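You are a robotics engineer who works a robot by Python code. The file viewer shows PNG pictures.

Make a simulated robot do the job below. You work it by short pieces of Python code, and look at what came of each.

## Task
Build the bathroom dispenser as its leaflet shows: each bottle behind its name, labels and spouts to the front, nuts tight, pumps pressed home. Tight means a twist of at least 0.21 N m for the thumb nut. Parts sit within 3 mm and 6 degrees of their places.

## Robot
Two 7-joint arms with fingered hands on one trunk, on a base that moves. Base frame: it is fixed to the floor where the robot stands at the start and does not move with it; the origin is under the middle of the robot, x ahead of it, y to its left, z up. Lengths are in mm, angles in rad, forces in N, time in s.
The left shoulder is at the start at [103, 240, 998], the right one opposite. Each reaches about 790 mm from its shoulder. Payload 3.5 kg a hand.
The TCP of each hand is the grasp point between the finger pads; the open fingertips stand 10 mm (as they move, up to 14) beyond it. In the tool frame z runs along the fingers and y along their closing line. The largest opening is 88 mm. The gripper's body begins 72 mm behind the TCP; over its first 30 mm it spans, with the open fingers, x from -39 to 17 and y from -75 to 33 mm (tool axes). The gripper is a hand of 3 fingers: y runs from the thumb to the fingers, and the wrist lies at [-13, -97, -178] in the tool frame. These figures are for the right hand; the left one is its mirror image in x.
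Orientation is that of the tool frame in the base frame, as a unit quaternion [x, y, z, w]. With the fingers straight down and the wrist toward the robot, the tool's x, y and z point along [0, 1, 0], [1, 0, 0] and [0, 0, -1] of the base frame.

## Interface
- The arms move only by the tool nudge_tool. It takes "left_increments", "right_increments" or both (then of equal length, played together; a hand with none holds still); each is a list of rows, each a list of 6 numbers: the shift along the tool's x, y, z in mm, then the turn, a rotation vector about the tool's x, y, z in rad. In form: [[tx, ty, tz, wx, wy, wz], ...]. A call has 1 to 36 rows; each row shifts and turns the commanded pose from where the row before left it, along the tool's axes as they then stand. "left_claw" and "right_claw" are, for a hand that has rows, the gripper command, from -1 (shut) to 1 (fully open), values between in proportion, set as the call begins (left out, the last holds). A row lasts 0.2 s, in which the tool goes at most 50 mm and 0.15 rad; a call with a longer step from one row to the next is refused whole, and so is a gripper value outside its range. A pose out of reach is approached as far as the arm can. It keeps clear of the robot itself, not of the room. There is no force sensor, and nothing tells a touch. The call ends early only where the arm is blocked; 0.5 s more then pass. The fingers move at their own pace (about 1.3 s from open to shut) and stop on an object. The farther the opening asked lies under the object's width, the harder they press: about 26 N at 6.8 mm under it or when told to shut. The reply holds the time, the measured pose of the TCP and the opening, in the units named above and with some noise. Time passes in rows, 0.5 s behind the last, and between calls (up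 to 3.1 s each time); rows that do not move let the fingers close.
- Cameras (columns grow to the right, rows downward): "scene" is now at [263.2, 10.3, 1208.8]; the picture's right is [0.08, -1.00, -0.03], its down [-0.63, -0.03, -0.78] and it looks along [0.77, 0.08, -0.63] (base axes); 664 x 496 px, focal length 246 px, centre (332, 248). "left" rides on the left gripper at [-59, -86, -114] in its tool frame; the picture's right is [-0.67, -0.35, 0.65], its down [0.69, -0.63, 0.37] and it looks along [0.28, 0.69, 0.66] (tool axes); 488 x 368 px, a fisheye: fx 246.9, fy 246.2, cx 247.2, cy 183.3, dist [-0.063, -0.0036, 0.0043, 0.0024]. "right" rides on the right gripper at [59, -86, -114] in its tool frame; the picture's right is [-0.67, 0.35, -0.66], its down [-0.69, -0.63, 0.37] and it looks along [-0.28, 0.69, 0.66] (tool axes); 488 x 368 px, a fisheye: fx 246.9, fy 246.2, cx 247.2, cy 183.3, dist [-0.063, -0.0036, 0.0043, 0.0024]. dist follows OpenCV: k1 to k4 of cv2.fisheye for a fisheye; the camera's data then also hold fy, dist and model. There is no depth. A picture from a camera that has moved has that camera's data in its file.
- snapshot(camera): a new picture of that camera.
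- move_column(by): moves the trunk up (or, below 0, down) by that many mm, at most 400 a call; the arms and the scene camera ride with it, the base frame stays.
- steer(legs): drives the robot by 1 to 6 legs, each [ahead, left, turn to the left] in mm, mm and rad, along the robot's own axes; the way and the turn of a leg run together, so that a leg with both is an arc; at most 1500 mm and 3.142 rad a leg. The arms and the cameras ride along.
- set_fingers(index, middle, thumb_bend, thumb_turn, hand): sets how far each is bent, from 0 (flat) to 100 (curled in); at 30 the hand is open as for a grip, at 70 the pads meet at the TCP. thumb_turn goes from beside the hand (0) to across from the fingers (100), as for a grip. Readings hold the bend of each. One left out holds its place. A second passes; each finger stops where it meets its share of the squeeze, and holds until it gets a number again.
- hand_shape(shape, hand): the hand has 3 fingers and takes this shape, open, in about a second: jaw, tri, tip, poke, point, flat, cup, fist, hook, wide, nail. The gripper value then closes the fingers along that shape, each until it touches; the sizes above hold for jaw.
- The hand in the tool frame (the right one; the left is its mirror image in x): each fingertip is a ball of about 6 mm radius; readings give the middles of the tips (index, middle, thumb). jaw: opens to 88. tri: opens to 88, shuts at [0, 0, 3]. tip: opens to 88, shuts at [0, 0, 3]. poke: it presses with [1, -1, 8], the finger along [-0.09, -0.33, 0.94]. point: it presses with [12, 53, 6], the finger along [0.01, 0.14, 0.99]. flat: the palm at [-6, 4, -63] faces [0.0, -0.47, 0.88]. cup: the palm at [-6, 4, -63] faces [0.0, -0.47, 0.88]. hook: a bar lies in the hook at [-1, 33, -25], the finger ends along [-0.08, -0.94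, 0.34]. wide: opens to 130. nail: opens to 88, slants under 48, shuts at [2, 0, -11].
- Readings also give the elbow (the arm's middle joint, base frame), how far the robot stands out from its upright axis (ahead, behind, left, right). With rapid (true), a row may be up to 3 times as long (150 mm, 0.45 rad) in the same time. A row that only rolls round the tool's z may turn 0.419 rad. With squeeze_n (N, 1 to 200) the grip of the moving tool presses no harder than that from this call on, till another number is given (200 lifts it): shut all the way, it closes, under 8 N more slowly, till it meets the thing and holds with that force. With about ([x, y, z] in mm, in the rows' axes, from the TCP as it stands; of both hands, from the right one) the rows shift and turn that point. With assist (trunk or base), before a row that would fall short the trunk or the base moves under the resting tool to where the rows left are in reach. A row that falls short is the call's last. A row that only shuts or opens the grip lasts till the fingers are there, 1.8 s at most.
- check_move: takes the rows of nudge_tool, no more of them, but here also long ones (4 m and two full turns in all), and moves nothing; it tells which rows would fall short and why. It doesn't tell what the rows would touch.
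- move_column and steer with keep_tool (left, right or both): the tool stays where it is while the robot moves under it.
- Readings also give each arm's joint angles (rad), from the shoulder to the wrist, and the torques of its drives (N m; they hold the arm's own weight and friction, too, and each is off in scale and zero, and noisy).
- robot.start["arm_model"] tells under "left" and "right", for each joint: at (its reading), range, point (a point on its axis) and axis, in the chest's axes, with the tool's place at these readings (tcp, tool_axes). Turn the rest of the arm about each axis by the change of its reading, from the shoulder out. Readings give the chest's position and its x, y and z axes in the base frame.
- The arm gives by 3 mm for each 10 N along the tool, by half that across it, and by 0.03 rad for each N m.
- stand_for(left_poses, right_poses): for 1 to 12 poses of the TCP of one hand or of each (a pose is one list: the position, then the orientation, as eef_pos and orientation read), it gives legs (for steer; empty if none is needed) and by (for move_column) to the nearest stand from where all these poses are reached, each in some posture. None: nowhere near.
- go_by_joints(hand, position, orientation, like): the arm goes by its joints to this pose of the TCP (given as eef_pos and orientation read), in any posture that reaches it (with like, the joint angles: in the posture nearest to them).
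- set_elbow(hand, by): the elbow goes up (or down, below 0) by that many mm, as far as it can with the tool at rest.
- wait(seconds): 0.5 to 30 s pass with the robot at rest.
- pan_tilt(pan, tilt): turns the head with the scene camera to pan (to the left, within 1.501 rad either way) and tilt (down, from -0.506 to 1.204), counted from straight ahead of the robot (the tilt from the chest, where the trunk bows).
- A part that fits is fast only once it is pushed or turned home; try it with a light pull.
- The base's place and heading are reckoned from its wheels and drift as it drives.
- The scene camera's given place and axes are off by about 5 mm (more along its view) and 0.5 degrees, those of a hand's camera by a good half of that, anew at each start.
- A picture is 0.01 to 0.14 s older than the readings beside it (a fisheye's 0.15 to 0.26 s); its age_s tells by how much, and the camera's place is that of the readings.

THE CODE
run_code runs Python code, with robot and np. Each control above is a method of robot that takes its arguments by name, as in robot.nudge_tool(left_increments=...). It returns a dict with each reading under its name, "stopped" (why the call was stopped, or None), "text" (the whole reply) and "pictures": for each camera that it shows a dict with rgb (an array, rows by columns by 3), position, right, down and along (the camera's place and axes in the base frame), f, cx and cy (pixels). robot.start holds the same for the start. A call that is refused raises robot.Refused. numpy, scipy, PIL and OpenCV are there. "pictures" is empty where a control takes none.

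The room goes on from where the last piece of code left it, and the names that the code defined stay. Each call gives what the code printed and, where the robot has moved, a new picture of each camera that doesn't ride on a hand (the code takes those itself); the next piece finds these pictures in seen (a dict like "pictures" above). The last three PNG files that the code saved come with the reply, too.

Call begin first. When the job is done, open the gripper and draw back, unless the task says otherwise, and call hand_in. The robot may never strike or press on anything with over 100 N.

Request:
begin()

```text
The code runs in /workdir/runs/start0.
time_s: 0.0
left_eef_pos: [383.6, 347.6, 1043.8]
left_orientation: [0.706, 0.708, 0.0, 0.001]
left_finger_gap: 87.8
left_shape: jaw
left_bend: [30.0, 30.0, 30.0, 97.0]
left_fingertips: [[-5.2, 48.9, 1.9], [9.1, 50.1, 2.8], [-0.3, -48.9, 0.9]]
left_joint angles: [-0.129, 1.696, 1.328, 2.222, 2.485, -2.086, 1.475]
left_joint torques: [2.71, 8.16, 2.84, -2.17, -0.19, 0.06, -0.04]
left_elbow: [127.8, 535.1, 1059.0]
right_eef_pos: [404.4, 19.0, 1038.7]
right_orientation: [0.707, 0.707, -0.001, 0.0]
right_finger_gap: 87.7
right_shape: jaw
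right_bend: [30.0, 30.0, 30.0, 97.0]
right_fingertips: [[5.3, 49.2, 1.9], [-8.6, 49.3, 3.3], [0.4, -49.4, 1.3]]
right_joint angles: [2.587, 0.826, -1.339, 2.068, -2.08, 1.963, -1.976]
right_joint torques: [9.42, 3.64, 4.38, -3.16, -0.29, -0.06, 0.1]
right_elbow: [343.6, -282.0, 1229.8]
trunk travel left (down, up): [-100.0, 355.0]
robot x, y, heading: [-1.7, 1.4, -0.001]
stands out: [469.0, 241.0, 605.0, 337.0]
chest position: [72.0, 2.3, 1009.0]
chest axes: [[0.9451, -0.0005, -0.3268], [0.0, 1.0, -0.0014], [0.3268, 0.0013, 0.9451]]
head pan, tilt: [0.089, 0.351]
at 0 s; pictures: scene
```

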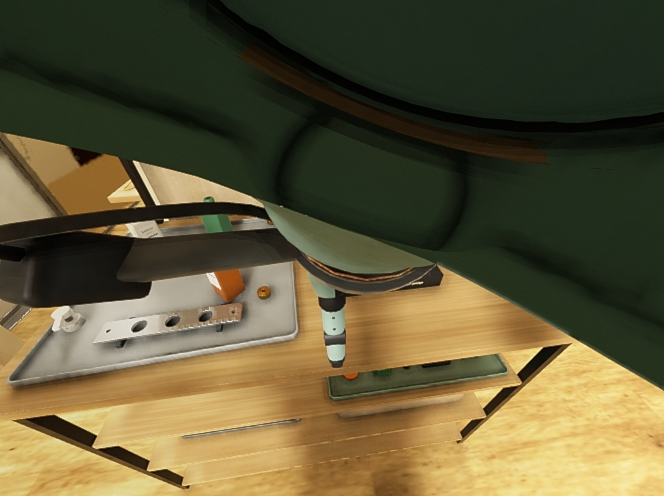

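```python
from PIL import Image
import json
print(robot.start.keys())
print(robot.start['arm_model'])
def save(p,name,s=1):
    im=Image.fromarray(p['rgb'])
    if s!=1: im=im.resize((int(im.width*s),int(im.height*s)),Image.LANCZOS)
    im.save(name)
for c in ['left','right']:
    r=robot.snapshot(camera=c)
    p=r['pictures'][c]
    print({k:v for k,v in p.items() if k!='rgb'})
    save(p,c+'.png',2)
```

```text
dict_keys(['stopped', 'text', 'time_s', 'left_eef_pos', 'left_orientation', 'left_finger_gap', 'left_shape', 'left_bend', 'left_fingertips', 'left_joint angles', 'left_joint torques', 'left_elbow', 'right_eef_pos', 'right_orientation', 'right_finger_gap', 'right_shape', 'right_bend', 'right_fingertips', 'right_joint angles', 'right_joint torques', 'right_elbow', 'trunk travel left (down, up)', 'robot x, y, heading', 'stands out', 'chest position', 'chest axes', 'head pan, tilt', 'pictures', 'arm_model'])
{'left': {'at': [-0.13003, 1.69681, 1.32889, 2.22215, 2.48535, -2.08549, 1.47533], 'range': [[-1.15192, 2.96706], [-0.40143, 2.56563], [-2.56563, 2.56563], [0.03491, 2.51327], [-2.86234, 2.86234], [-2.86234, 2.86234], [-3.00197, 3.00197]], 'point': [[36.1, 171.6, 0.6], [33.5, 238.9, 0.8], [31.4, 328.5, 12.4], [36.8, 534.3, 66.2], [69.9, 492.0, 145.7], [128.1, 357.9, 273.9], [173.8, 358.0, 243.3]], 'axis': [[0.0015, -0.9549, -0.2968], [0.992, 0.0389, -0.1203], [0.0233, -0.9915, -0.1284], [0.9333, 0.0676, -0.3526], [-0.2991, 0.6898, -0.6593], [-0.8949, -0.0822, -0.4387], [-0.8313, -0.0015, 0.5559]], 'slides': [False, False, False, False, False, False, False], 'tcp': [278.1, 345.6, 137.9], 'tool_axes': [[-0.0005, 1.0, 0.002], [0.9442, -0.0002, 0.3294], [0.3294, 0.0021, -0.9442]]}, 'right': {'at': [2.58658, 0.82606, -1.33937, 2.06787, -2.08113, 1.96315, -1.97606],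 'range': [[-1.15192, 2.96706], [-0.40143, 2.56563], [-2.56563, 2.56563], [0.03491, 2.51327], [-2.86234, 2.86234], [-2.86234, 2.86234], [-3.00197, 3.00197]], 'point': [[36.3, -174.4, 0.1], [46.7, -231.0, 35.3], [87.6, -254.8, 112.2], [184.8, -282.5, 299.4], [182.3, -187.1, 308.8], [150.8, 1.8, 275.2], [196.5, 1.9, 244.5]], 'axis': [[-0.0006, -0.9557, 0.2942], [0.8517, -0.1547, -0.5007], [0.4529, -0.2634, 0.8518], [-0.8894, -0.0679, 0.452], [-0.1622, 0.9714, -0.1732], [-0.0277, 0.3428, -0.939], [0.8308, 0.0019, -0.5565]], 'slides': [False, False, False, False, False, False, False], 'tcp': [300.7, 14.9, 139.1], 'tool_axes': [[-0.0012, 1.0, 0.0015], [0.9445, 0.0006, 0.3286], [0.3286, 0.0019, -0.9445]]}}
{'position': array([ 297.2,  289.6, 1158.6]), 'right': array([-0.349 , -0.671 , -0.6542]), 'down': array([-0.6299,  0.6849, -0.3663]), 'along': array([ 0.6939,  0.2842, -0.6617]), 'f': 246.9, 'cx': 247.2, 'cy': 183.3, 'fy': 246.2, 'dist': array([-0.063 , -0.0036,  0.0043,  0.0024]), 'model': 'fisheye', 'age_s': 0.204}
{'position': array([ 318.4,   75.8, 1154.1]), 'right': array([ 0.35  , -0.6689,  0.6558]), 'down': array([-0.6295, -0.6864, -0.3642]), 'along': array([ 0.6937, -0.2854, -0.6612]), 'f': 246.9, 'cx': 247.2, 'cy': 183.3, 'fy': 246.2, 'dist': array([-0.063 , -0.0036,  0.0043,  0.0024]), 'model': 'fisheye', 'age_s': 0.195}
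at 0 s; pictures: left.png, right.png
```

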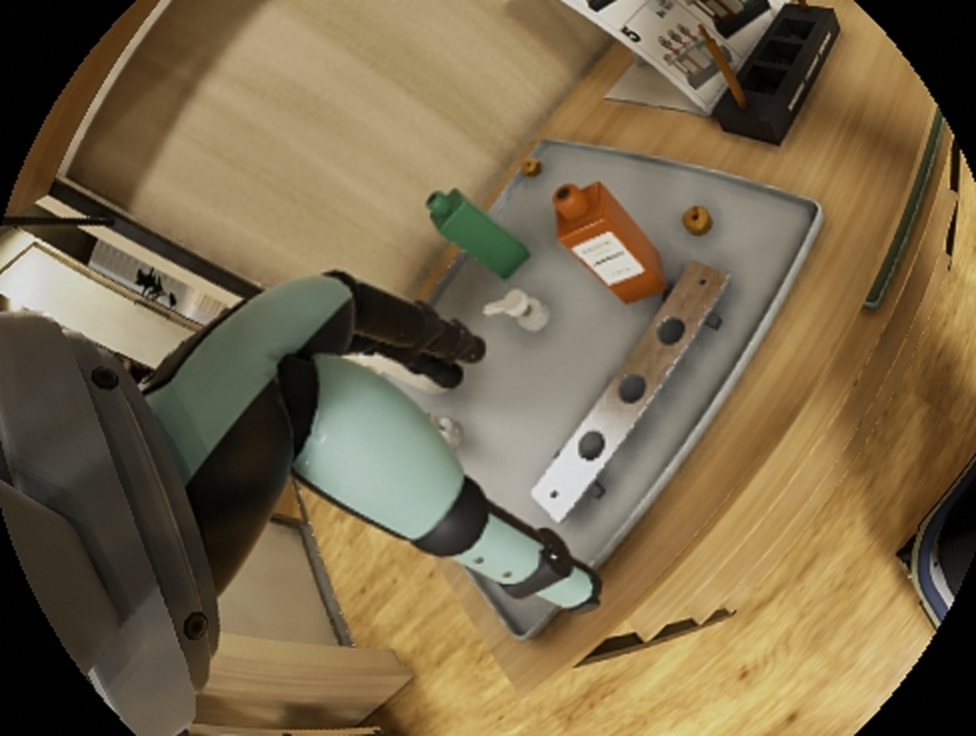

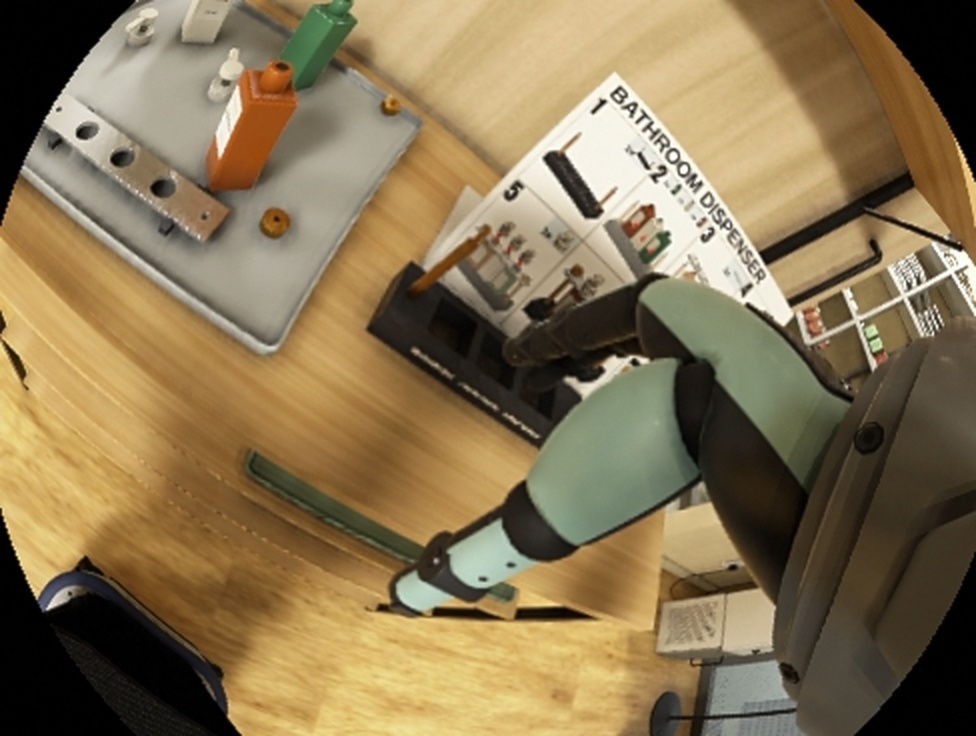

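```python
import numpy as np, cv2
from scipy.spatial.transform import Rotation as Rot, Slerp
np.set_printoptions(precision=3,suppress=True,linewidth=150)
S={'r':robot.start}
def upd(r):
    if 'left_eef_pos' in r: S['r']=r
    return r
def pose(h):
    r=S['r']; return np.array(r[h+'_eef_pos'],float), Rot.from_quat(r[h+'_orientation']).as_matrix()
def rows_between(p0,R0,p1,R1,step=40,astep=0.12,nmin=1):
    rv=Rot.from_matrix(R0.T@R1).as_rotvec()
    n=int(max(nmin,np.ceil(np.linalg.norm(p1-p0)/step),np.ceil(np.linalg.norm(rv)/astep)))
    rows=[];R=R0.copy();d=(p1-p0)/n
    dR=Rot.from_rotvec(rv/n).as_matrix()
    for i in range(n):
        rows.append([float(x) for x in list(R.T@d)+list(rv/n)]); R=R@dR
    return rows
def brief(r,h):
    p,R=pose(h)
    print(h,'t',r['time_s'],'pos',p,'q',r[h+'_orientation'],'gap',r[h+'_finger_gap'],'stopped',r['stopped'])
def move(h,p1,R1=None,step=40,astep=0.12,claw=None,quiet=False,**kw):
    p0,R0=pose(h)
    if R1 is None: R1=R0
    rows=rows_between(p0,R0,np.array(p1,float),R1,step,astep)
    while rows:
        a={h+'_increments':rows[:36]}; rows=rows[36:]
        if claw is not None: a[h+'_claw']=claw
        r=upd(robot.nudge_tool(**a,**kw))
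        if r['stopped']: break
    if not quiet: brief(r,h)
    return r
def snap(c,name=None,s=2):
    r=robot.snapshot(camera=c); upd(r); p=r['pictures'][c]
    if name: save(p,name,s)
    return p
RD=np.array([[0,1,0],[1,0,0],[0,0,-1]],float).T
r=move('right',[380,-330,1040],RD)
print(r['text']); print(r['pictures'].keys())
```

```text
right t 1.4 pos [ 404.3   11.7 1039.3] q [0.707, 0.707, -0.001, 0.0] gap 87.8 stopped stopped in row 2 (right hand): the arm was blocked (arm near the robot's body); the commanded pose is now the measured one
time_s: 1.4
left_eef_pos: [383.6, 347.9, 1043.9]
left_orientation: [0.706, 0.708, -0.001, 0.001]
left_finger_gap: 87.8
left_shape: jaw
left_bend: [30.0, 30.0, 30.0, 97.0]
left_fingertips: [[-5.2, 48.9, 1.9], [9.1, 50.1, 2.8], [-0.3, -48.9, 0.9]]
left_joint angles: [-0.131, 1.696, 1.328, 2.22, 2.487, -2.086, 1.475]
left_joint torques: [2.7, 8.05, 2.91, -2.16, -0.19, 0.07, -0.02]
left_elbow: [127.8, 535.1, 1059.0]
right_eef_pos: [404.3, 11.7, 1039.3]
right_orientation: [0.707, 0.707, -0.001, 0.0]
right_finger_gap: 87.8
right_shape: jaw
right_bend: [30.0, 30.0, 30.0, 97.0]
right_fingertips: [[5.3, 49.2, 1.9], [-8.6, 49.3, 3.3], [0.4, -49.4, 1.3]]
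right_joint angles: [2.585, 0.846, -1.339, 2.084, -2.077, 1.963, -1.981]
right_joint torques: [9.24, 2.99, 4.42, -3.2, -0.27, -0.12, 0.09]
right_elbow: [341.0, -288.4, 1233.5]
right hand out of reach, approached as far as the arm can: row 1 (row 1: the arm would meet the robot's body; short by 32.0 mm and 0.0 rad)
right joints allow a turn about the tool's z of: [5.411, -1.047]
trunk travel left (down, up): [-100.0, 355.0]
robot x, y, heading: [-1.7, 1.4, -0.001]
stands out: [468.0, 241.0, 605.0, 343.0]
chest position: [72.0, 2.3, 1009.0]
chest axes: [[0.9451, -0.0005, -0.3268], [0.0, 1.0, -0.0014], [0.3268, 0.0013, 0.9451]]
head pan, tilt: [0.089, 0.351]
stopped in row 2 (right hand): the arm was blocked (arm near the robot's body); the commanded pose is now the measured one
dict_keys([])
at 1 s; pictures: scene
```

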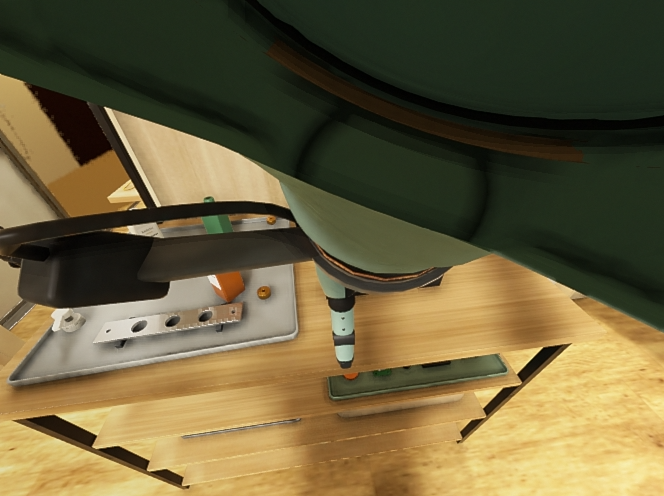

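```python
def ray(p,u,v):
    x=(u-p['cx'])/p['f']; y=(v-p['cy'])/p.get('fy',p['f'])
    if p.get('model')=='fisheye':
        td=np.hypot(x,y); k=p['dist']; t=td
        for _ in range(20):
            f=t*(1+k[0]*t**2+k[1]*t**4+k[2]*t**6+k[3]*t**8)-td
            df=1+3*k[0]*t**2+5*k[1]*t**4+7*k[2]*t**6+9*k[3]*t**8
            t-=f/df
        s=np.sin(t)/td if td>1e-9 else 1
        d=np.array([x*s,y*s,np.cos(t)])
    else: d=np.array([x,y,1.])
    d=d[0]*np.array(p['right'])+d[1]*np.array(p['down'])+d[2]*np.array(p['along'])
    return np.array(p['position'],float),d/np.linalg.norm(d)
def proj(p,X):
    X=np.atleast_2d(np.array(X,float))-p['position']
    c=np.stack([X@p['right'],X@p['down'],X@p['along']],-1)
    if p.get('model')=='fisheye':
        r=np.hypot(c[:,0],c[:,1])+1e-12; t=np.arctan2(r,c[:,2]); k=p['dist']
        td=t*(1+k[0]*t**2+k[1]*t**4+k[2]*t**6+k[3]*t**8)
        x=c[:,0]/r*td;y=c[:,1]/r*td
    else: x=c[:,0]/c[:,2];y=c[:,1]/c[:,2]
    return np.stack([x*p['f']+p['cx'],y*p.get('fy',p['f'])+p['cy']],-1)
def tri(obs):
    A=np.zeros((3,3));b=np.zeros(3);rs=[ray(*o) for o in obs]
    for o,d in rs:
        M=np.eye(3)-np.outer(d,d);A+=M;b+=M@o
    X=np.linalg.solve(A,b)
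    return X,np.array([np.linalg.norm((np.eye(3)-np.outer(d,d))@(X-o)) for o,d in rs])
def onz(p,u,v,z):
    o,d=ray(p,u,v); return o+d*(z-o[2])/d[2]
L0=snap('left'); 
sc=seen['scene']
R0=dict(p) # right picture at start
print(tri([(L0,697/2,220/2),(R0,274/2,222/2),(sc,264,292)]))
print(tri([(L0,532/2,167/2),(R0,391/2,105/2),(sc,271,220)]))
print(tri([(L0,566/2,193/2),(R0,280/2,68/2)]))
print(tri([(L0,671/2,331/2),(R0,164/2,188/2),(sc,205,316)]))
for tgt in ([450,-330,1040],[430,-330,980],[400,-330,980]):
    p0,R_=pose('right')
    print(robot.check_move(right_increments=rows_between(p0,R_,np.array(tgt),RD))['text'])
```

```text
(array([594.086, 187.667, 819.766]), array([2.304, 4.74 , 5.509]))
(array([863.05 , 246.458, 823.576]), array([1.655, 7.651, 6.327]))
(array([607.961, 262.916, 937.018]), array([0.291, 0.291]))
(array([528.142, 280.754, 821.345]), array([2.069, 6.174, 6.945]))
every row is in reach
right fingertips at the last pose, as now bent (base frame): [[500.0, -325.0, 1038.0], [501.0, -339.0, 1037.0], [401.0, -330.0, 1039.0]]
every row is in reach
right fingertips at the last pose, as now bent (base frame): [[480.0, -325.0, 978.0], [481.0, -339.0, 977.0], [381.0, -330.0, 979.0]]
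right hand would fall short: row 1, 2, 3, 4, 5, 6, 7, 8, 9 (row 1: the arm would meet the robot's body; short by 31.0 mm and 0.0 rad; another posture of the arm reaches the last pose; with assist the robot looks for a place from which the rows are in reach)
right fingertips at the last pose, as now bent (base frame): [[449.0, -325.0, 978.0], [450.0, -339.0, 977.0], [350.0, -330.0, 979.0]]
at 1 s; pictures: scene
```

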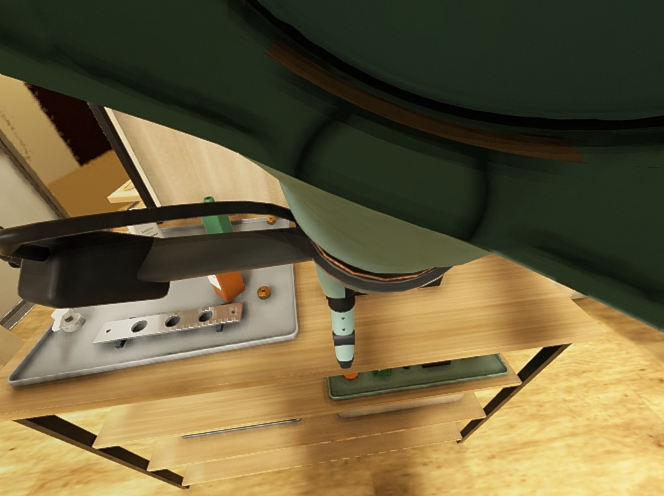

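```python
r=move('right',[450,-330,1040],RD)
print(r['right_joint angles'],r['right_elbow'])
p=snap('scene','scene.png',2)
pr=snap('right','right.png',2)
```

```text
right t 3.8 pos [ 449.3 -333.2 1043.4] q [0.706, 0.708, -0.001, -0.001] gap 87.8 stopped None
[2.328, 1.988, -1.363, 2.197, -1.957, 1.744, -2.929] [152.9, -522.8, 1111.3]
at 4 s; pictures: scene, scene.png, right.png
```

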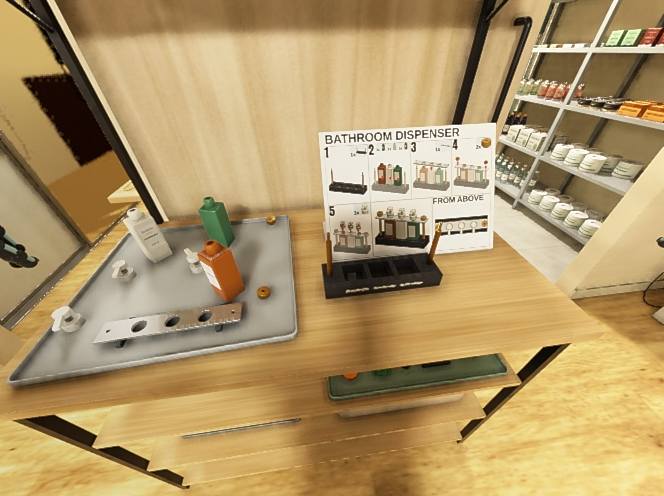

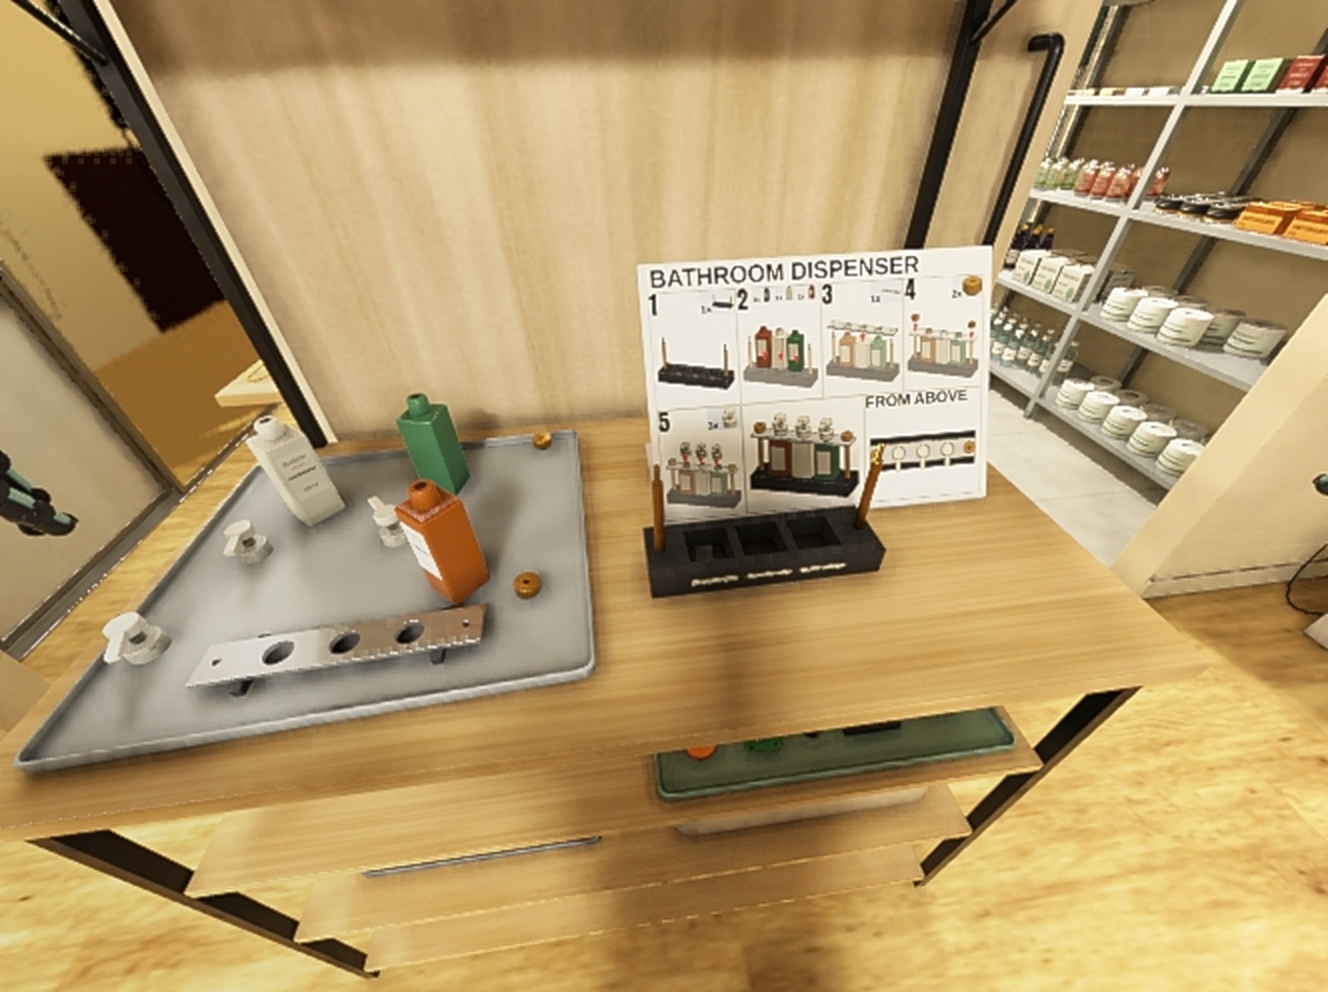

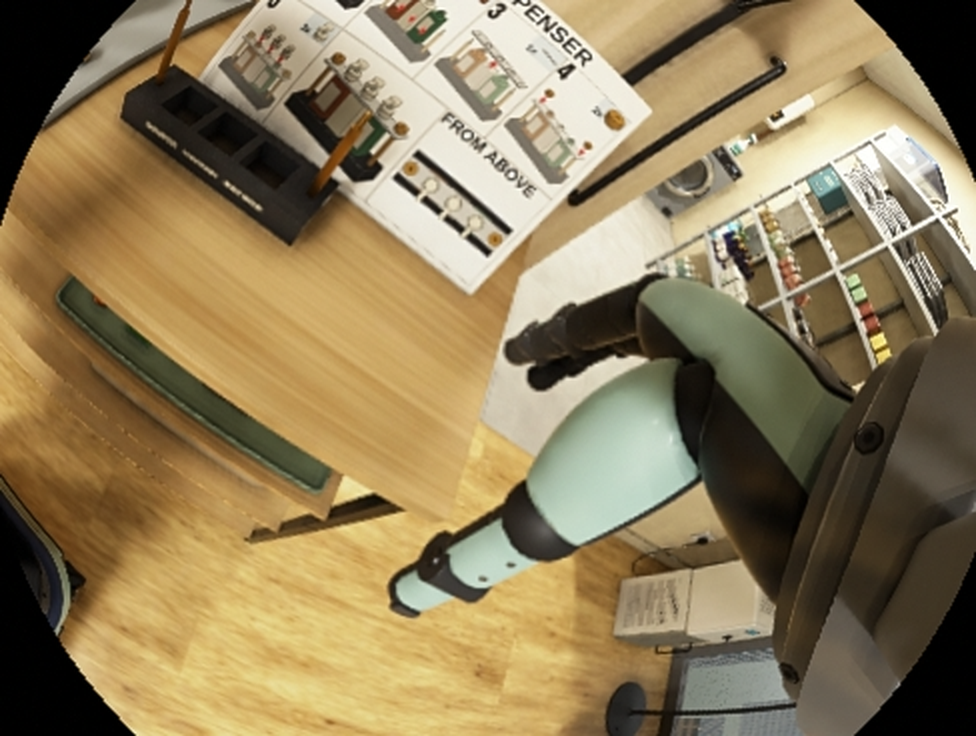

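```python
sc=p
print('lf BR',tri([(sc,986/2,497/2),(pr,471/2,293/2)]))
print('lf TR',tri([(sc,992/2,246/2),(pr,652/2,112/2)]))
print('base FR bottom',tri([(sc,879/2,571/2),(pr,292/2,245/2)]))
print('base FL bottom',tri([(sc,652/2,597/2),(pr,122/2,115/2),(R0,368/2,328/2)]))
print('postL top',tri([(sc,657/2,464/2),(R0,487/2,229/2)]))
print('postR top',tri([(sc,879/2,446/2),(pr,364/2,113/2)]))
print('table FR', tri([(sc,1213/2,668/2),(pr,447/2,524/2)]))
r=upd(robot.pan_tilt(pan=0.1,tilt=-0.4))
up=snap('scene','up.png',1)
r=upd(robot.pan_tilt(pan=0.1,tilt=0.35))
```

```text
lf BR (array([ 800.682, -359.949,  790.151]), array([3.527, 3.527]))
lf TR (array([ 952.268, -331.041, 1059.547]), array([3.247, 3.247]))
base FR bottom (array([ 660.273, -188.433,  789.922]), array([3.375, 3.375]))
base FL bottom (array([602.452,  56.645, 799.761]), array([7.304, 2.976, 5.045]))
postL top (array([601.892,  50.427, 968.449]), array([0.955, 0.955]))
postR top (array([ 690.646, -161.826,  934.948]), array([1.723, 1.723]))
table FR (array([ 565.447, -477.388,  772.501]), array([0.496, 0.496]))
at 7 s; pictures: scene, up.png
```

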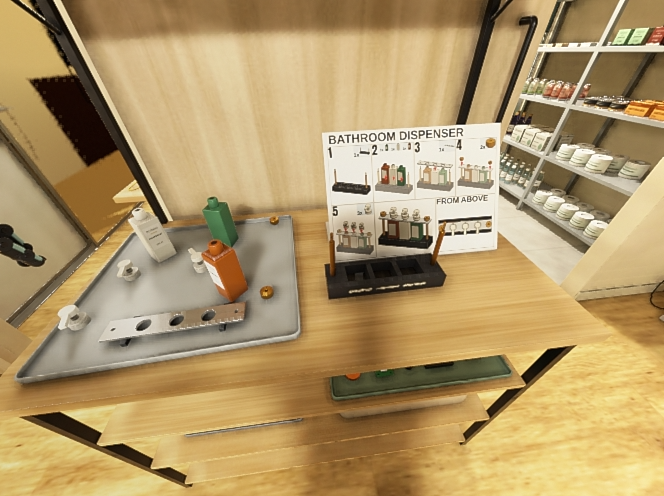

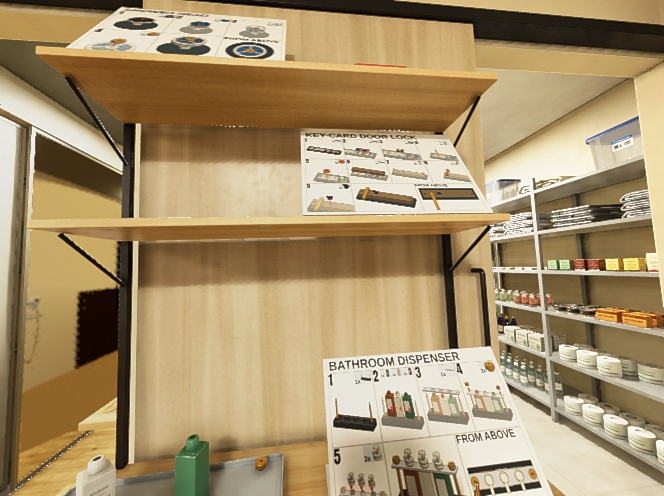

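```python
def rectify(p,target,f=500,W=1000,H=750,upv=(0,0,1)):
    o=np.array(p['position']); a=np.array(target,float)-o; a/=np.linalg.norm(a)
    rt=np.cross(a,upv); rt/=np.linalg.norm(rt); dn=np.cross(a,rt)
    u,v=np.meshgrid(np.arange(W),np.arange(H))
    D=a+((u-W/2)/f)[...,None]*rt+((v-H/2)/f)[...,None]*dn
    uv=proj(p,(o+100*D).reshape(-1,3)).reshape(H,W,2).astype(np.float32)
    img=cv2.remap(p['rgb'],uv[...,0],uv[...,1],cv2.INTER_CUBIC)
    return dict(rgb=img,position=o,right=rt,down=dn,along=a,f=f,cx=W/2,cy=H/2)
for px in [(28,222),(510,214),(131,240),(445,236)]:
    o,d=ray(up,*px); print(d, o+d*(900-o[0])/d[0])
def Rz(a): return Rot.from_rotvec([0,0,a]).as_matrix()
def Ry(a): return Rot.from_rotvec([0,a,0]).as_matrix()
def Rx(a): return Rot.from_rotvec([a,0,0]).as_matrix()
tgt=np.array([680,-290,1020.]); Rt=Rz(0.25)@RD
p0,R_=pose('right')
print(robot.check_move(right_increments=rows_between(p0,R_,tgt,Rt))['text'])
```

```text
[0.546 0.827 0.134] [ 900.     967.461 1434.968]
[ 0.848 -0.51   0.147] [ 900.    -373.707 1389.354]
[0.708 0.699 0.098] [ 900.     634.239 1367.476]
[ 0.938 -0.333  0.092] [ 900.    -217.391 1341.933]
right hand would fall short: row 5, 6 (row 5: joint 7 at its end (1 is at the shoulder); short by 30.0 mm and 0.035 rad; another posture of the arm reaches the last pose; with assist the robot looks for a place from which the rows are in reach)
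right fingertips at the last pose, as now bent (base frame): [[730.0, -270.0, 1017.0], [734.0, -283.0, 1016.0], [635.0, -299.0, 1017.0]]
at 7 s; pictures: scene
```

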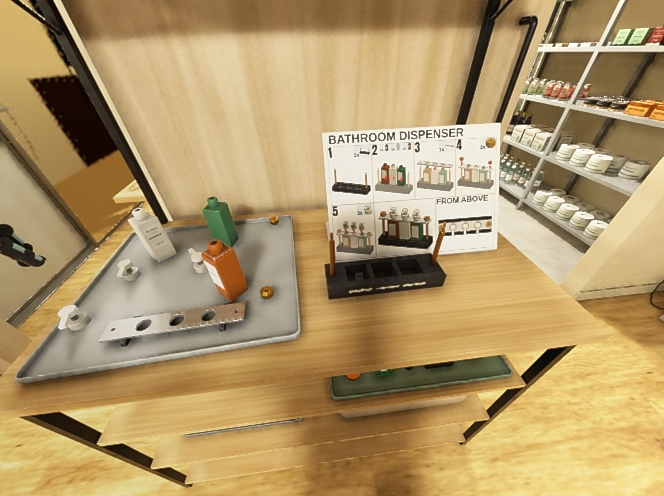

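```python
import time
AM=robot.start['arm_model']
def rodr(a,t):
    K=np.array([[0,-a[2],a[1]],[a[2],0,-a[0]],[-a[1],a[0],0]]);return np.eye(3)+np.sin(t)*K+(1-np.cos(t))*K@K
MOD={}
for h in AM:
    m=AM[h]; ax=np.array(m['axis']);ax/=np.linalg.norm(ax,axis=1)[:,None]
    T=np.array(m['tool_axes']).T; U,_,V=np.linalg.svd(T)
    MOD[h]=dict(at=np.array(m['at']),ax=ax,pt=np.array(m['point']),tcp=np.array(m['tcp']),T=U@V,rg=np.array(m['range']))
def chest():
    r=S['r']; C=np.array(r['chest axes']).T; U,_,V=np.linalg.svd(C); return np.array(r['chest position']),U@V
def fk(h,q,ch=None):
    m=MOD[h]; cp,C=ch or chest(); R=C.copy(); t=cp.copy(); P=[];A=[]
    for i in range(7):
        P.append(R@m['pt'][i]+t);A.append(R@m['ax'][i])
        Q=rodr(m['ax'][i],q[i]-m['at'][i]); t=t+R@(m['pt'][i]-Q@m['pt'][i]); R=R@Q
    return R@m['tcp']+t,R@m['T'],np.array(P),np.array(A)
def ik(h,p,R,q0,ch=None,it=60,marg=0.05):
    q=np.array(q0,float);rg=MOD[h]['rg']; ch=ch or chest()
    for _ in range(it):
        x,T,P,A=fk(h,q,ch)
        e=np.r_[(p-x)/300,Rot.from_matrix(R@T.T).as_rotvec()]
        if np.linalg.norm(e)<1e-3: return q,True
        J=np.r_[np.cross(A,x-P).T/300,A.T]
        dq=J.T@np.linalg.solve(J@J.T+0.003*np.eye(6),e)
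        dq*=min(1,0.4/np.abs(dq).max())
        q=np.clip(q+dq,rg[:,0]+marg,rg[:,1]-marg)
    return q,False
def iks(h,p,R,n=30,ch=None,seed=0):
    rng=np.random.default_rng(seed);rg=MOD[h]['rg'];out=[]
    for i in range(n):
        q,ok=ik(h,np.array(p,float),R,rng.uniform(rg[:,0],rg[:,1]),ch)
        if ok: out.append((np.minimum(q-rg[:,0],rg[:,1]-q).min(),q,fk(h,q,ch)[2][3]))
    out.sort(key=lambda x:-x[0]);return out
for h in ['left','right']:
    x,T,P,A=fk(h,S['r'][h+'_joint angles']); print(x,pose(h)[0]); print(P)
for s in iks('right',tgt,Rt): print(round(s[0],2),s[1],s[2])
```

```text
[ 379.518  345.938 1047.913] [ 382.7  349.2 1045.2]
[[ 105.616  171.399  997.867]
 [ 103.205  238.699  998.907]
 [ 104.959  328.308 1010.49 ]
 [ 127.599  534.165 1059.356]
 [ 185.169  492.151 1123.588]
 [ 282.716  358.521 1225.729]
 [ 315.782  358.541 1181.78 ]]
[ 445.655 -335.112 1044.414] [ 446.9 -332.9 1042.2]
[[ 105.647 -174.601  997.363]
 [ 129.738 -232.151 1023.02 ]
 [ 128.632 -320.01  1043.816]
 [ 149.106 -521.333 1109.458]
 [ 221.959 -479.789 1155.959]
 [ 348.662 -347.998 1222.154]
 [ 381.782 -347.919 1178.176]]
1.0 [ 1.672  1.118 -0.598  1.296  1.866 -1.865  0.82 ] [ 367.973 -421.336 1040.847]
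0.88 [ 1.616  1.041 -0.438  1.292  1.812 -1.987  0.849] [ 377.411 -410.701 1022.761]
0.47 [ 2.01   0.067  1.257  1.31   0.036 -2.308 -0.064] [ 421.947 -152.831 1041.135]
0.36 [2.57  0.163 2.202 1.305 1.119 1.476 1.583] [ 368.851 -142.053 1185.469]
0.35 [ 1.554  0.656  0.146  1.288  1.558 -2.514  0.918] [ 414.469 -333.036  969.683]
0.21 [ 2.644  0.231  2.351  1.301 -1.358 -1.339 -0.742] [ 358.299 -155.479 1206.694]
0.2 [ 1.585  0.523  0.325  1.29   1.438 -2.659  0.896] [ 423.241 -298.973  964.689]
0.15 [ 1.749  1.186 -0.776  1.301 -2.293  1.742  2.855] [ 358.492 -429.032 1060.51 ]
0.05 [ 1.581  0.966 -0.305  1.289 -2.812  2.1    2.58 ] [ 385.934 -398.432 1007.94 ]
0.05 [ 2.717  1.129 -2.516  1.296 -0.95   0.894  2.898] [ 307.388 -376.947 1221.249]
0.05 [ 1.581  0.966 -0.305  1.289 -2.812  2.1    2.58 ] [ 385.936 -398.43  1007.938]
0.05 [ 1.581  0.966 -0.304  1.289 -2.812  2.1    2.58 ] [ 385.94  -398.423 1007.93 ]
at 7 s; pictures: none, as the robot has not moved
```

```python
def quat(R): return [float(x) for x in Rot.from_matrix(R).as_quat()]
def goj(h,p,R,like=None):
    kw={} if like is None else dict(like=[float(x) for x in like])
    r=upd(robot.go_by_joints(hand=h,position=[float(x) for x in p],orientation=quat(R),**kw)); brief(r,h); print(r[h+'_joint angles'],r[h+'_elbow']); return r
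pp=np.array([470,-360,1070.])
for s in iks('right',pp,RD): print(round(s[0],2),s[1],s[2])
q,ok=ik('right',pp,RD,[1.2,1.5,-0.3,2.0,2.3,-2.0,1.3]);print(q,ok)
r=goj('right',pp,RD,q)
```

```text
0.54 [ 0.282  1.932  0.703  1.912  2.322 -1.79   1.178] [ 162.894 -515.68  1113.659]
0.38 [ 2.52  -0.019  1.55   2.028  0.811  2.194  0.908] [ 357.618  -96.682 1169.401]
0.31 [ 2.336  0.002  1.363  2.027 -0.423 -2.556 -0.419] [ 386.707 -111.892 1127.811]
0.2 [ 1.147  1.488  0.168  1.969 -2.664  2.536  2.785] [ 251.854 -512.6   1027.998]
0.17 [-0.986  1.933  1.948  1.891  2.251 -1.794  1.179] [ 161.978 -515.015 1114.296]
0.11 [ 1.122  1.551  0.146  1.968 -2.519  2.4    2.891] [ 238.302 -517.11  1039.038]
0.08 [ 0.785  2.484 -0.215  1.945  2.556 -1.119  0.665] [  93.907 -438.161 1225.184]
0.05 [ 2.917  0.057  1.956  2.023 -1.315 -1.587 -0.947] [ 279.68  -101.085 1254.774]
0.05 [ 0.77   2.516 -0.226  1.943  2.586 -1.089  0.627] [  92.262 -431.171 1230.852]
0.05 [ 1.184  1.391  0.205  1.972  2.672 -2.812  1.893] [ 272.624 -503.275 1012.273]
0.05 [ 1.184  1.391  0.205  1.972  2.672 -2.812  1.893] [ 272.623 -503.275 1012.273]
0.05 [2.25  0.025 1.275 2.025 0.495 2.812 0.459] [ 398.657 -122.889 1108.06 ]
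0.05 [ 2.917  0.057  1.956  2.023 -1.315 -1.587 -0.947] [ 279.677 -101.077 1254.771]
0.05 [ 1.168  1.434  0.188  1.97  -2.812  2.671  2.667] [ 263.287 -507.83  1019.137]
[ 0.999  1.854  0.048  1.958  2.338 -1.898  1.249] True
right t 11.8 pos [ 470.5 -360.6 1069.7] q [0.706, 0.708, 0.001, -0.001] gap 87.8 stopped None
[0.862, 1.868, 0.19, 1.944, 2.353, -1.892, 1.234] [173.9, -515.6, 1098.3]
at 12 s; pictures: scene
```

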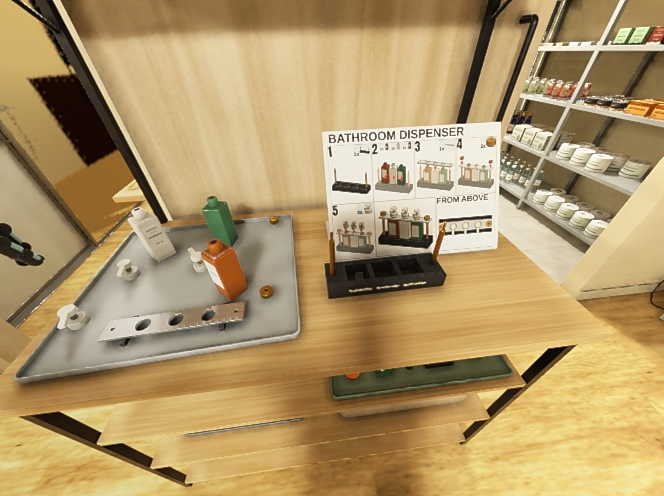

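```python
def chk(h,p,R):
    p0,R_=pose(h)
    t=robot.check_move(**{h+'_increments':rows_between(p0,R_,np.array(p,float),R)})['text']; print(t.split('\n')[0]); return t.startswith('every')
tgt=np.array([720,-310,1000.]); Rt=Rz(0.25)@RD
if chk('right',tgt,Rt):
    move('right',tgt,Rt)
    pr=snap('right','right.png',2)
    print(pr['position'])
    v=rectify(pr,[850,-190,930],f=600,W=1200,H=900); save(v,'v.png')
```

```text
every row is in reach
right t 14.7 pos [ 721.2 -311.5 1000.2] q [0.615, 0.789, -0.002, 0.002] gap 87.8 stopped None
[ 624.  -276.  1113.6]
at 15 s; pictures: scene, right.png, v.png
```

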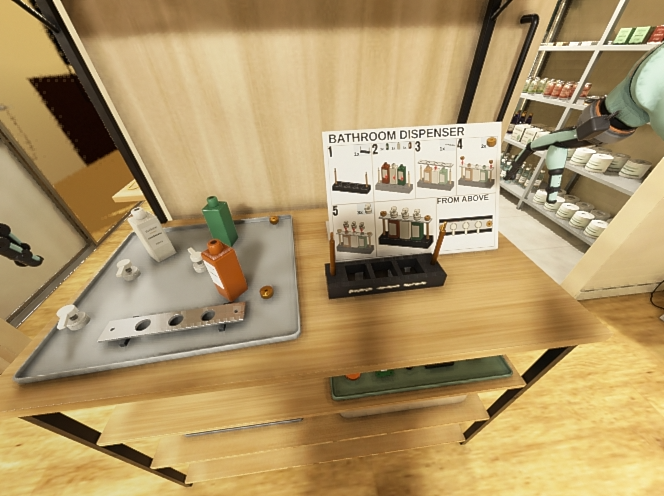

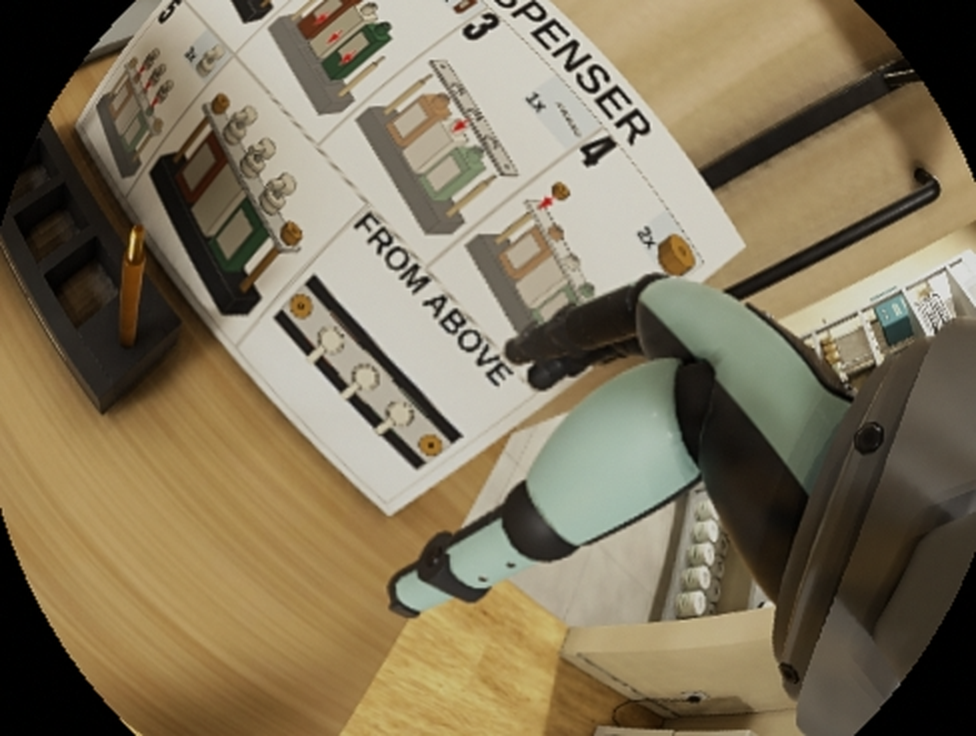

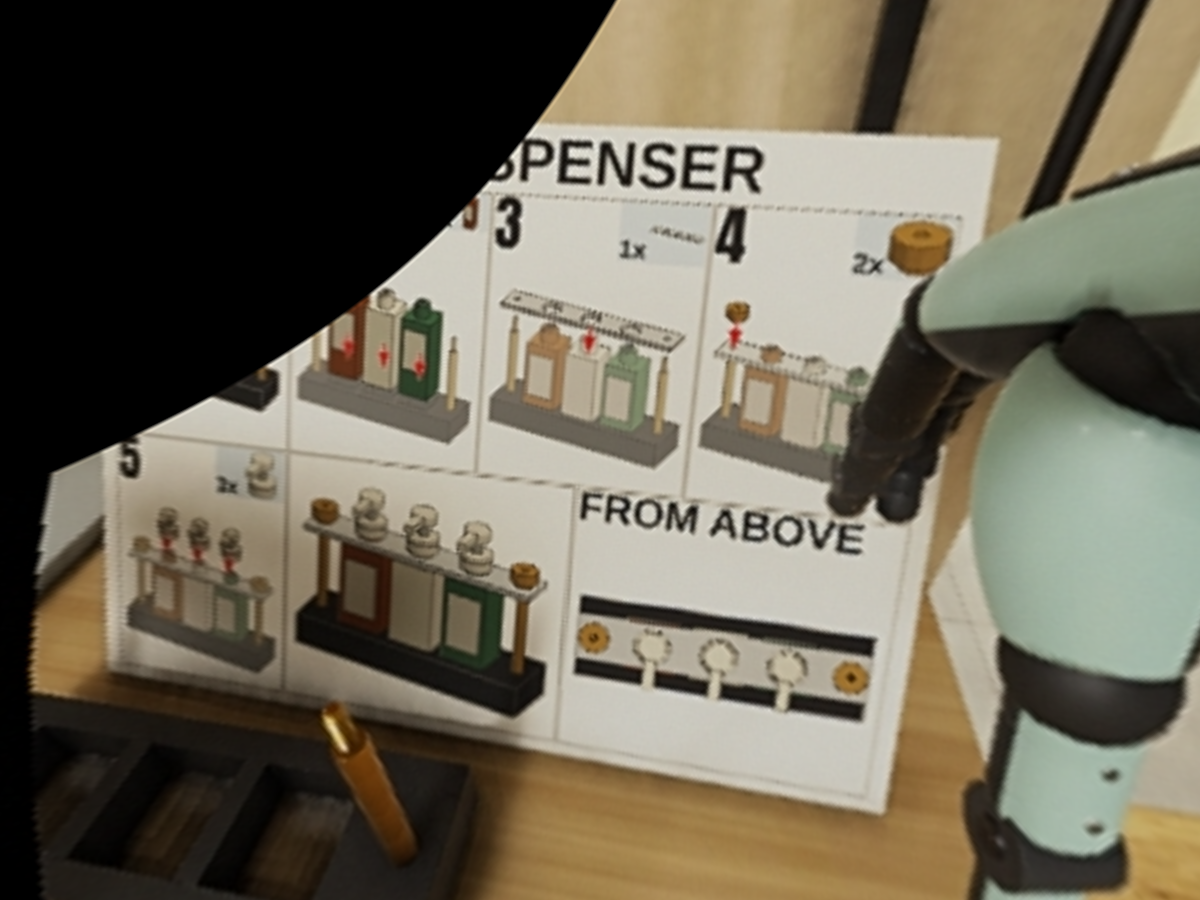

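```python
PR=[pr]
move('right',[600,-250,1030],Rt)
tgt=np.array([680,-120,1030.])
if chk('right',tgt,Rt):
    move('right',tgt,Rt)
    pr=snap('right'); PR.append(pr)
    v=rectify(pr,[830,-120,930],f=650,W=1200,H=900); save(v,'v.png')
move('right',[530,-150,1010],Rt)
tgt=np.array([535,-140,880.])
if chk('right',tgt,Rt):
    move('right',tgt,Rt)
    pr=snap('right','right.png',2); PR.append(pr)
    v=rectify(pr,[630,-65,840],f=800,W=1200,H=800); save(v,'v2.png')
```

```text
right t 16.6 pos [ 597.4 -249.9 1031.6] q [0.615, 0.789, 0.0, -0.001] gap 87.8 stopped None
every row is in reach
right t 18.6 pos [ 682.9 -116.5 1027.8] q [0.612, 0.791, 0.001, -0.002] gap 87.8 stopped None
right t 19.9 pos [ 527.7 -152.7 1010.3] q [0.613, 0.79, 0.002, 0.003] gap 87.8 stopped None
every row is in reach
right t 21.1 pos [ 534.5 -137.6  880.3] q [0.613, 0.79, -0.002, -0.002] gap 87.8 stopped None
at 21 s; pictures: scene, v.png, right.png, v2.png
```

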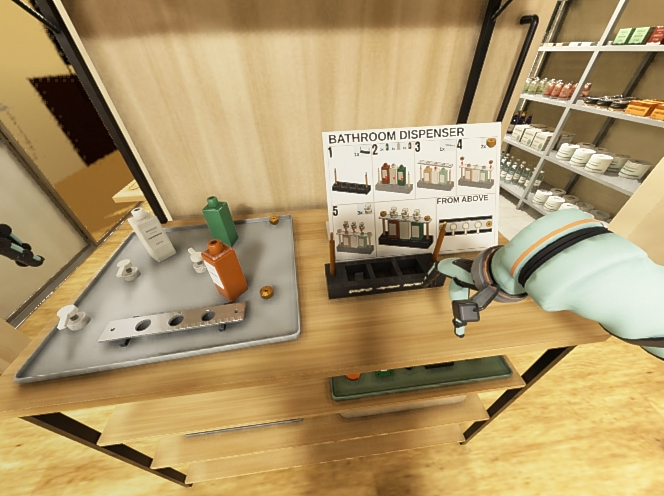

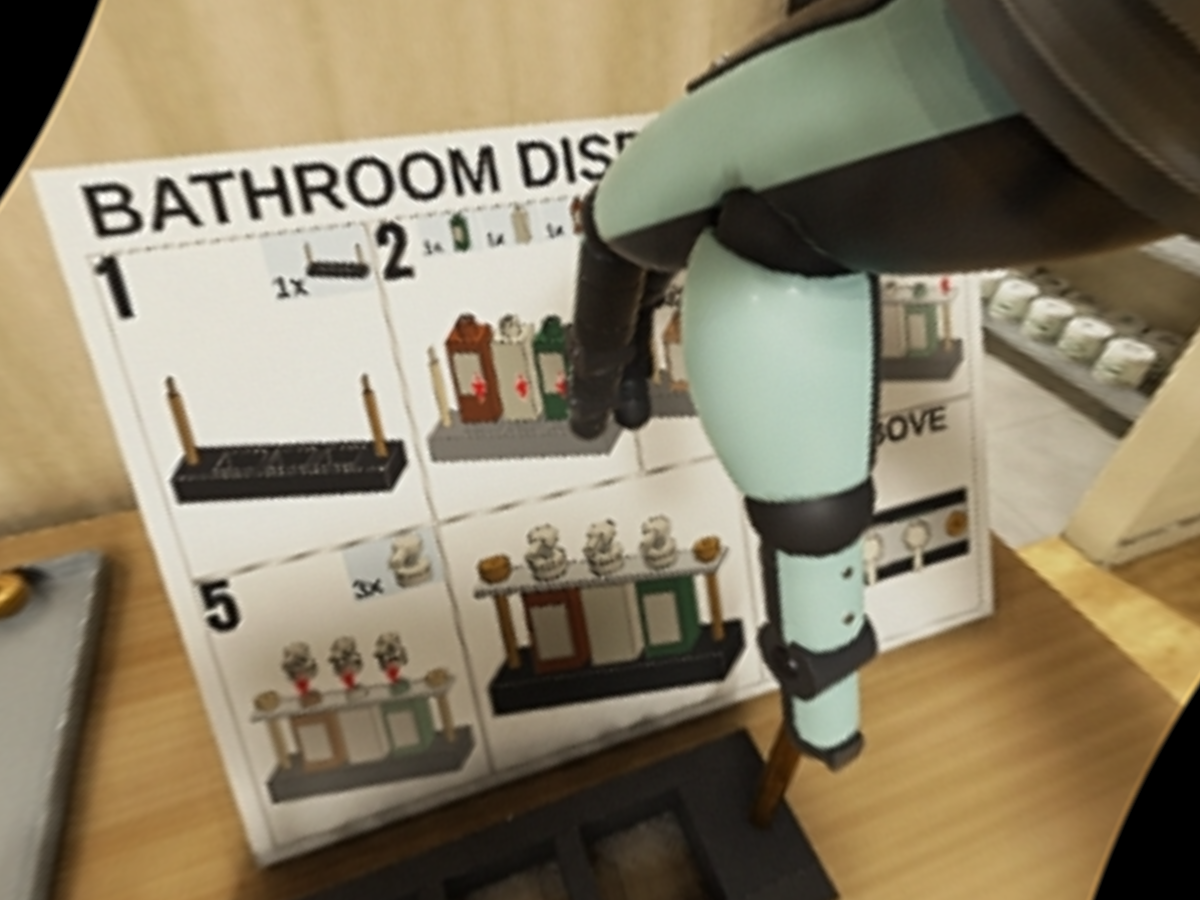

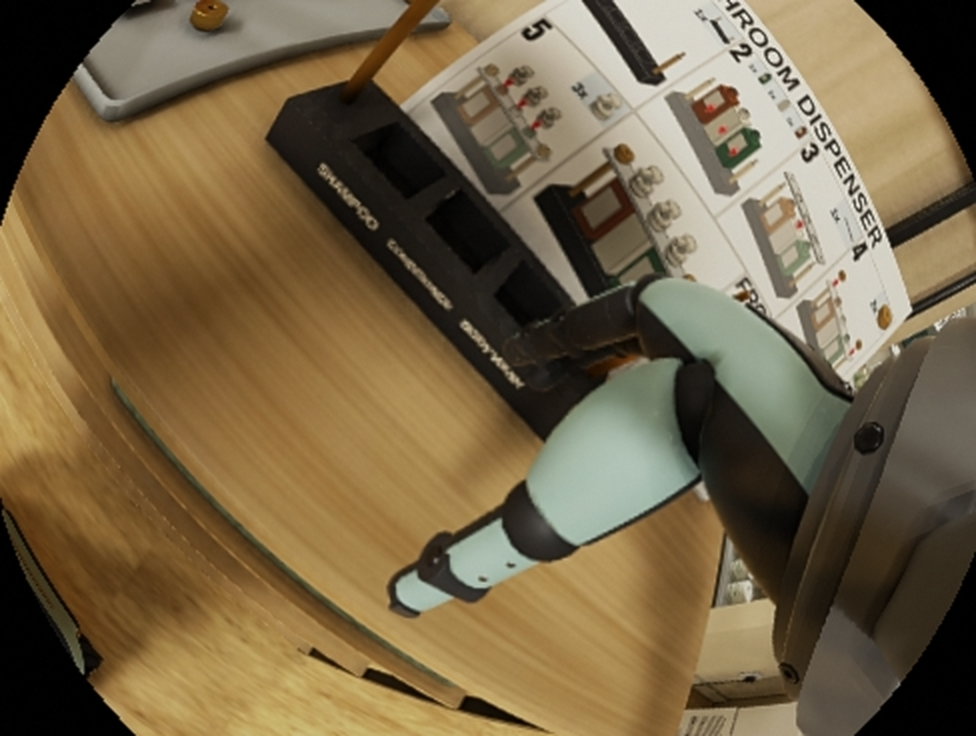

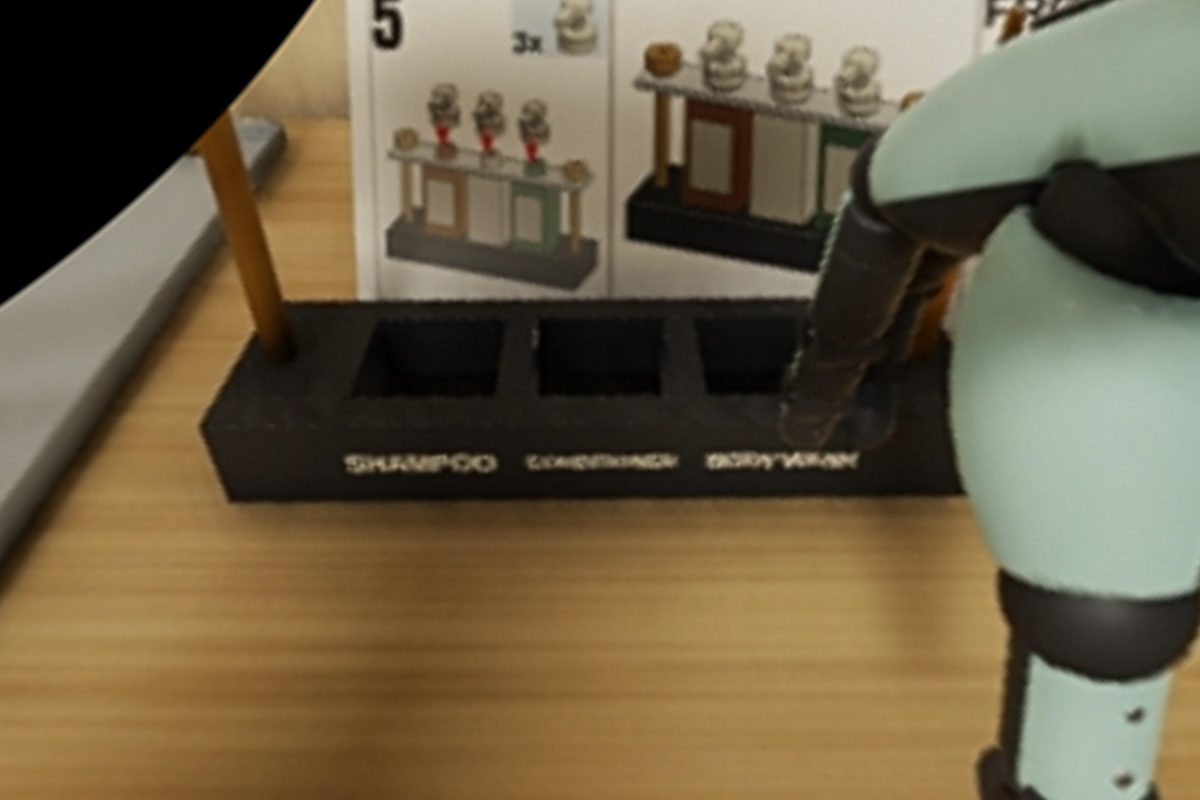

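```python
move('right',[480,-300,1000],Rt)
pr=snap('right','right.png',2); PR.append(pr)
sc=snap('scene')
for px in [(0,412),(606,340)]: print(onz(sc,*px,790))
r=upd(robot.pan_tilt(pan=0.1,tilt=1.1))
dn=snap('scene','dn.png',2)
print(dn['position'],S['r']['stands out'])
```

```text
right t 22.8 pos [ 481.3 -301.4 1000.9] q [0.613, 0.79, 0.0, -0.002] gap 87.8 stopped None
[348.125 549.542 790.   ]
[ 545.159 -443.596  790.   ]
[ 211.2    6.6 1161.3] [547.0, 241.0, 604.0, 591.0]
at 24 s; pictures: scene, right.png, dn.png
```

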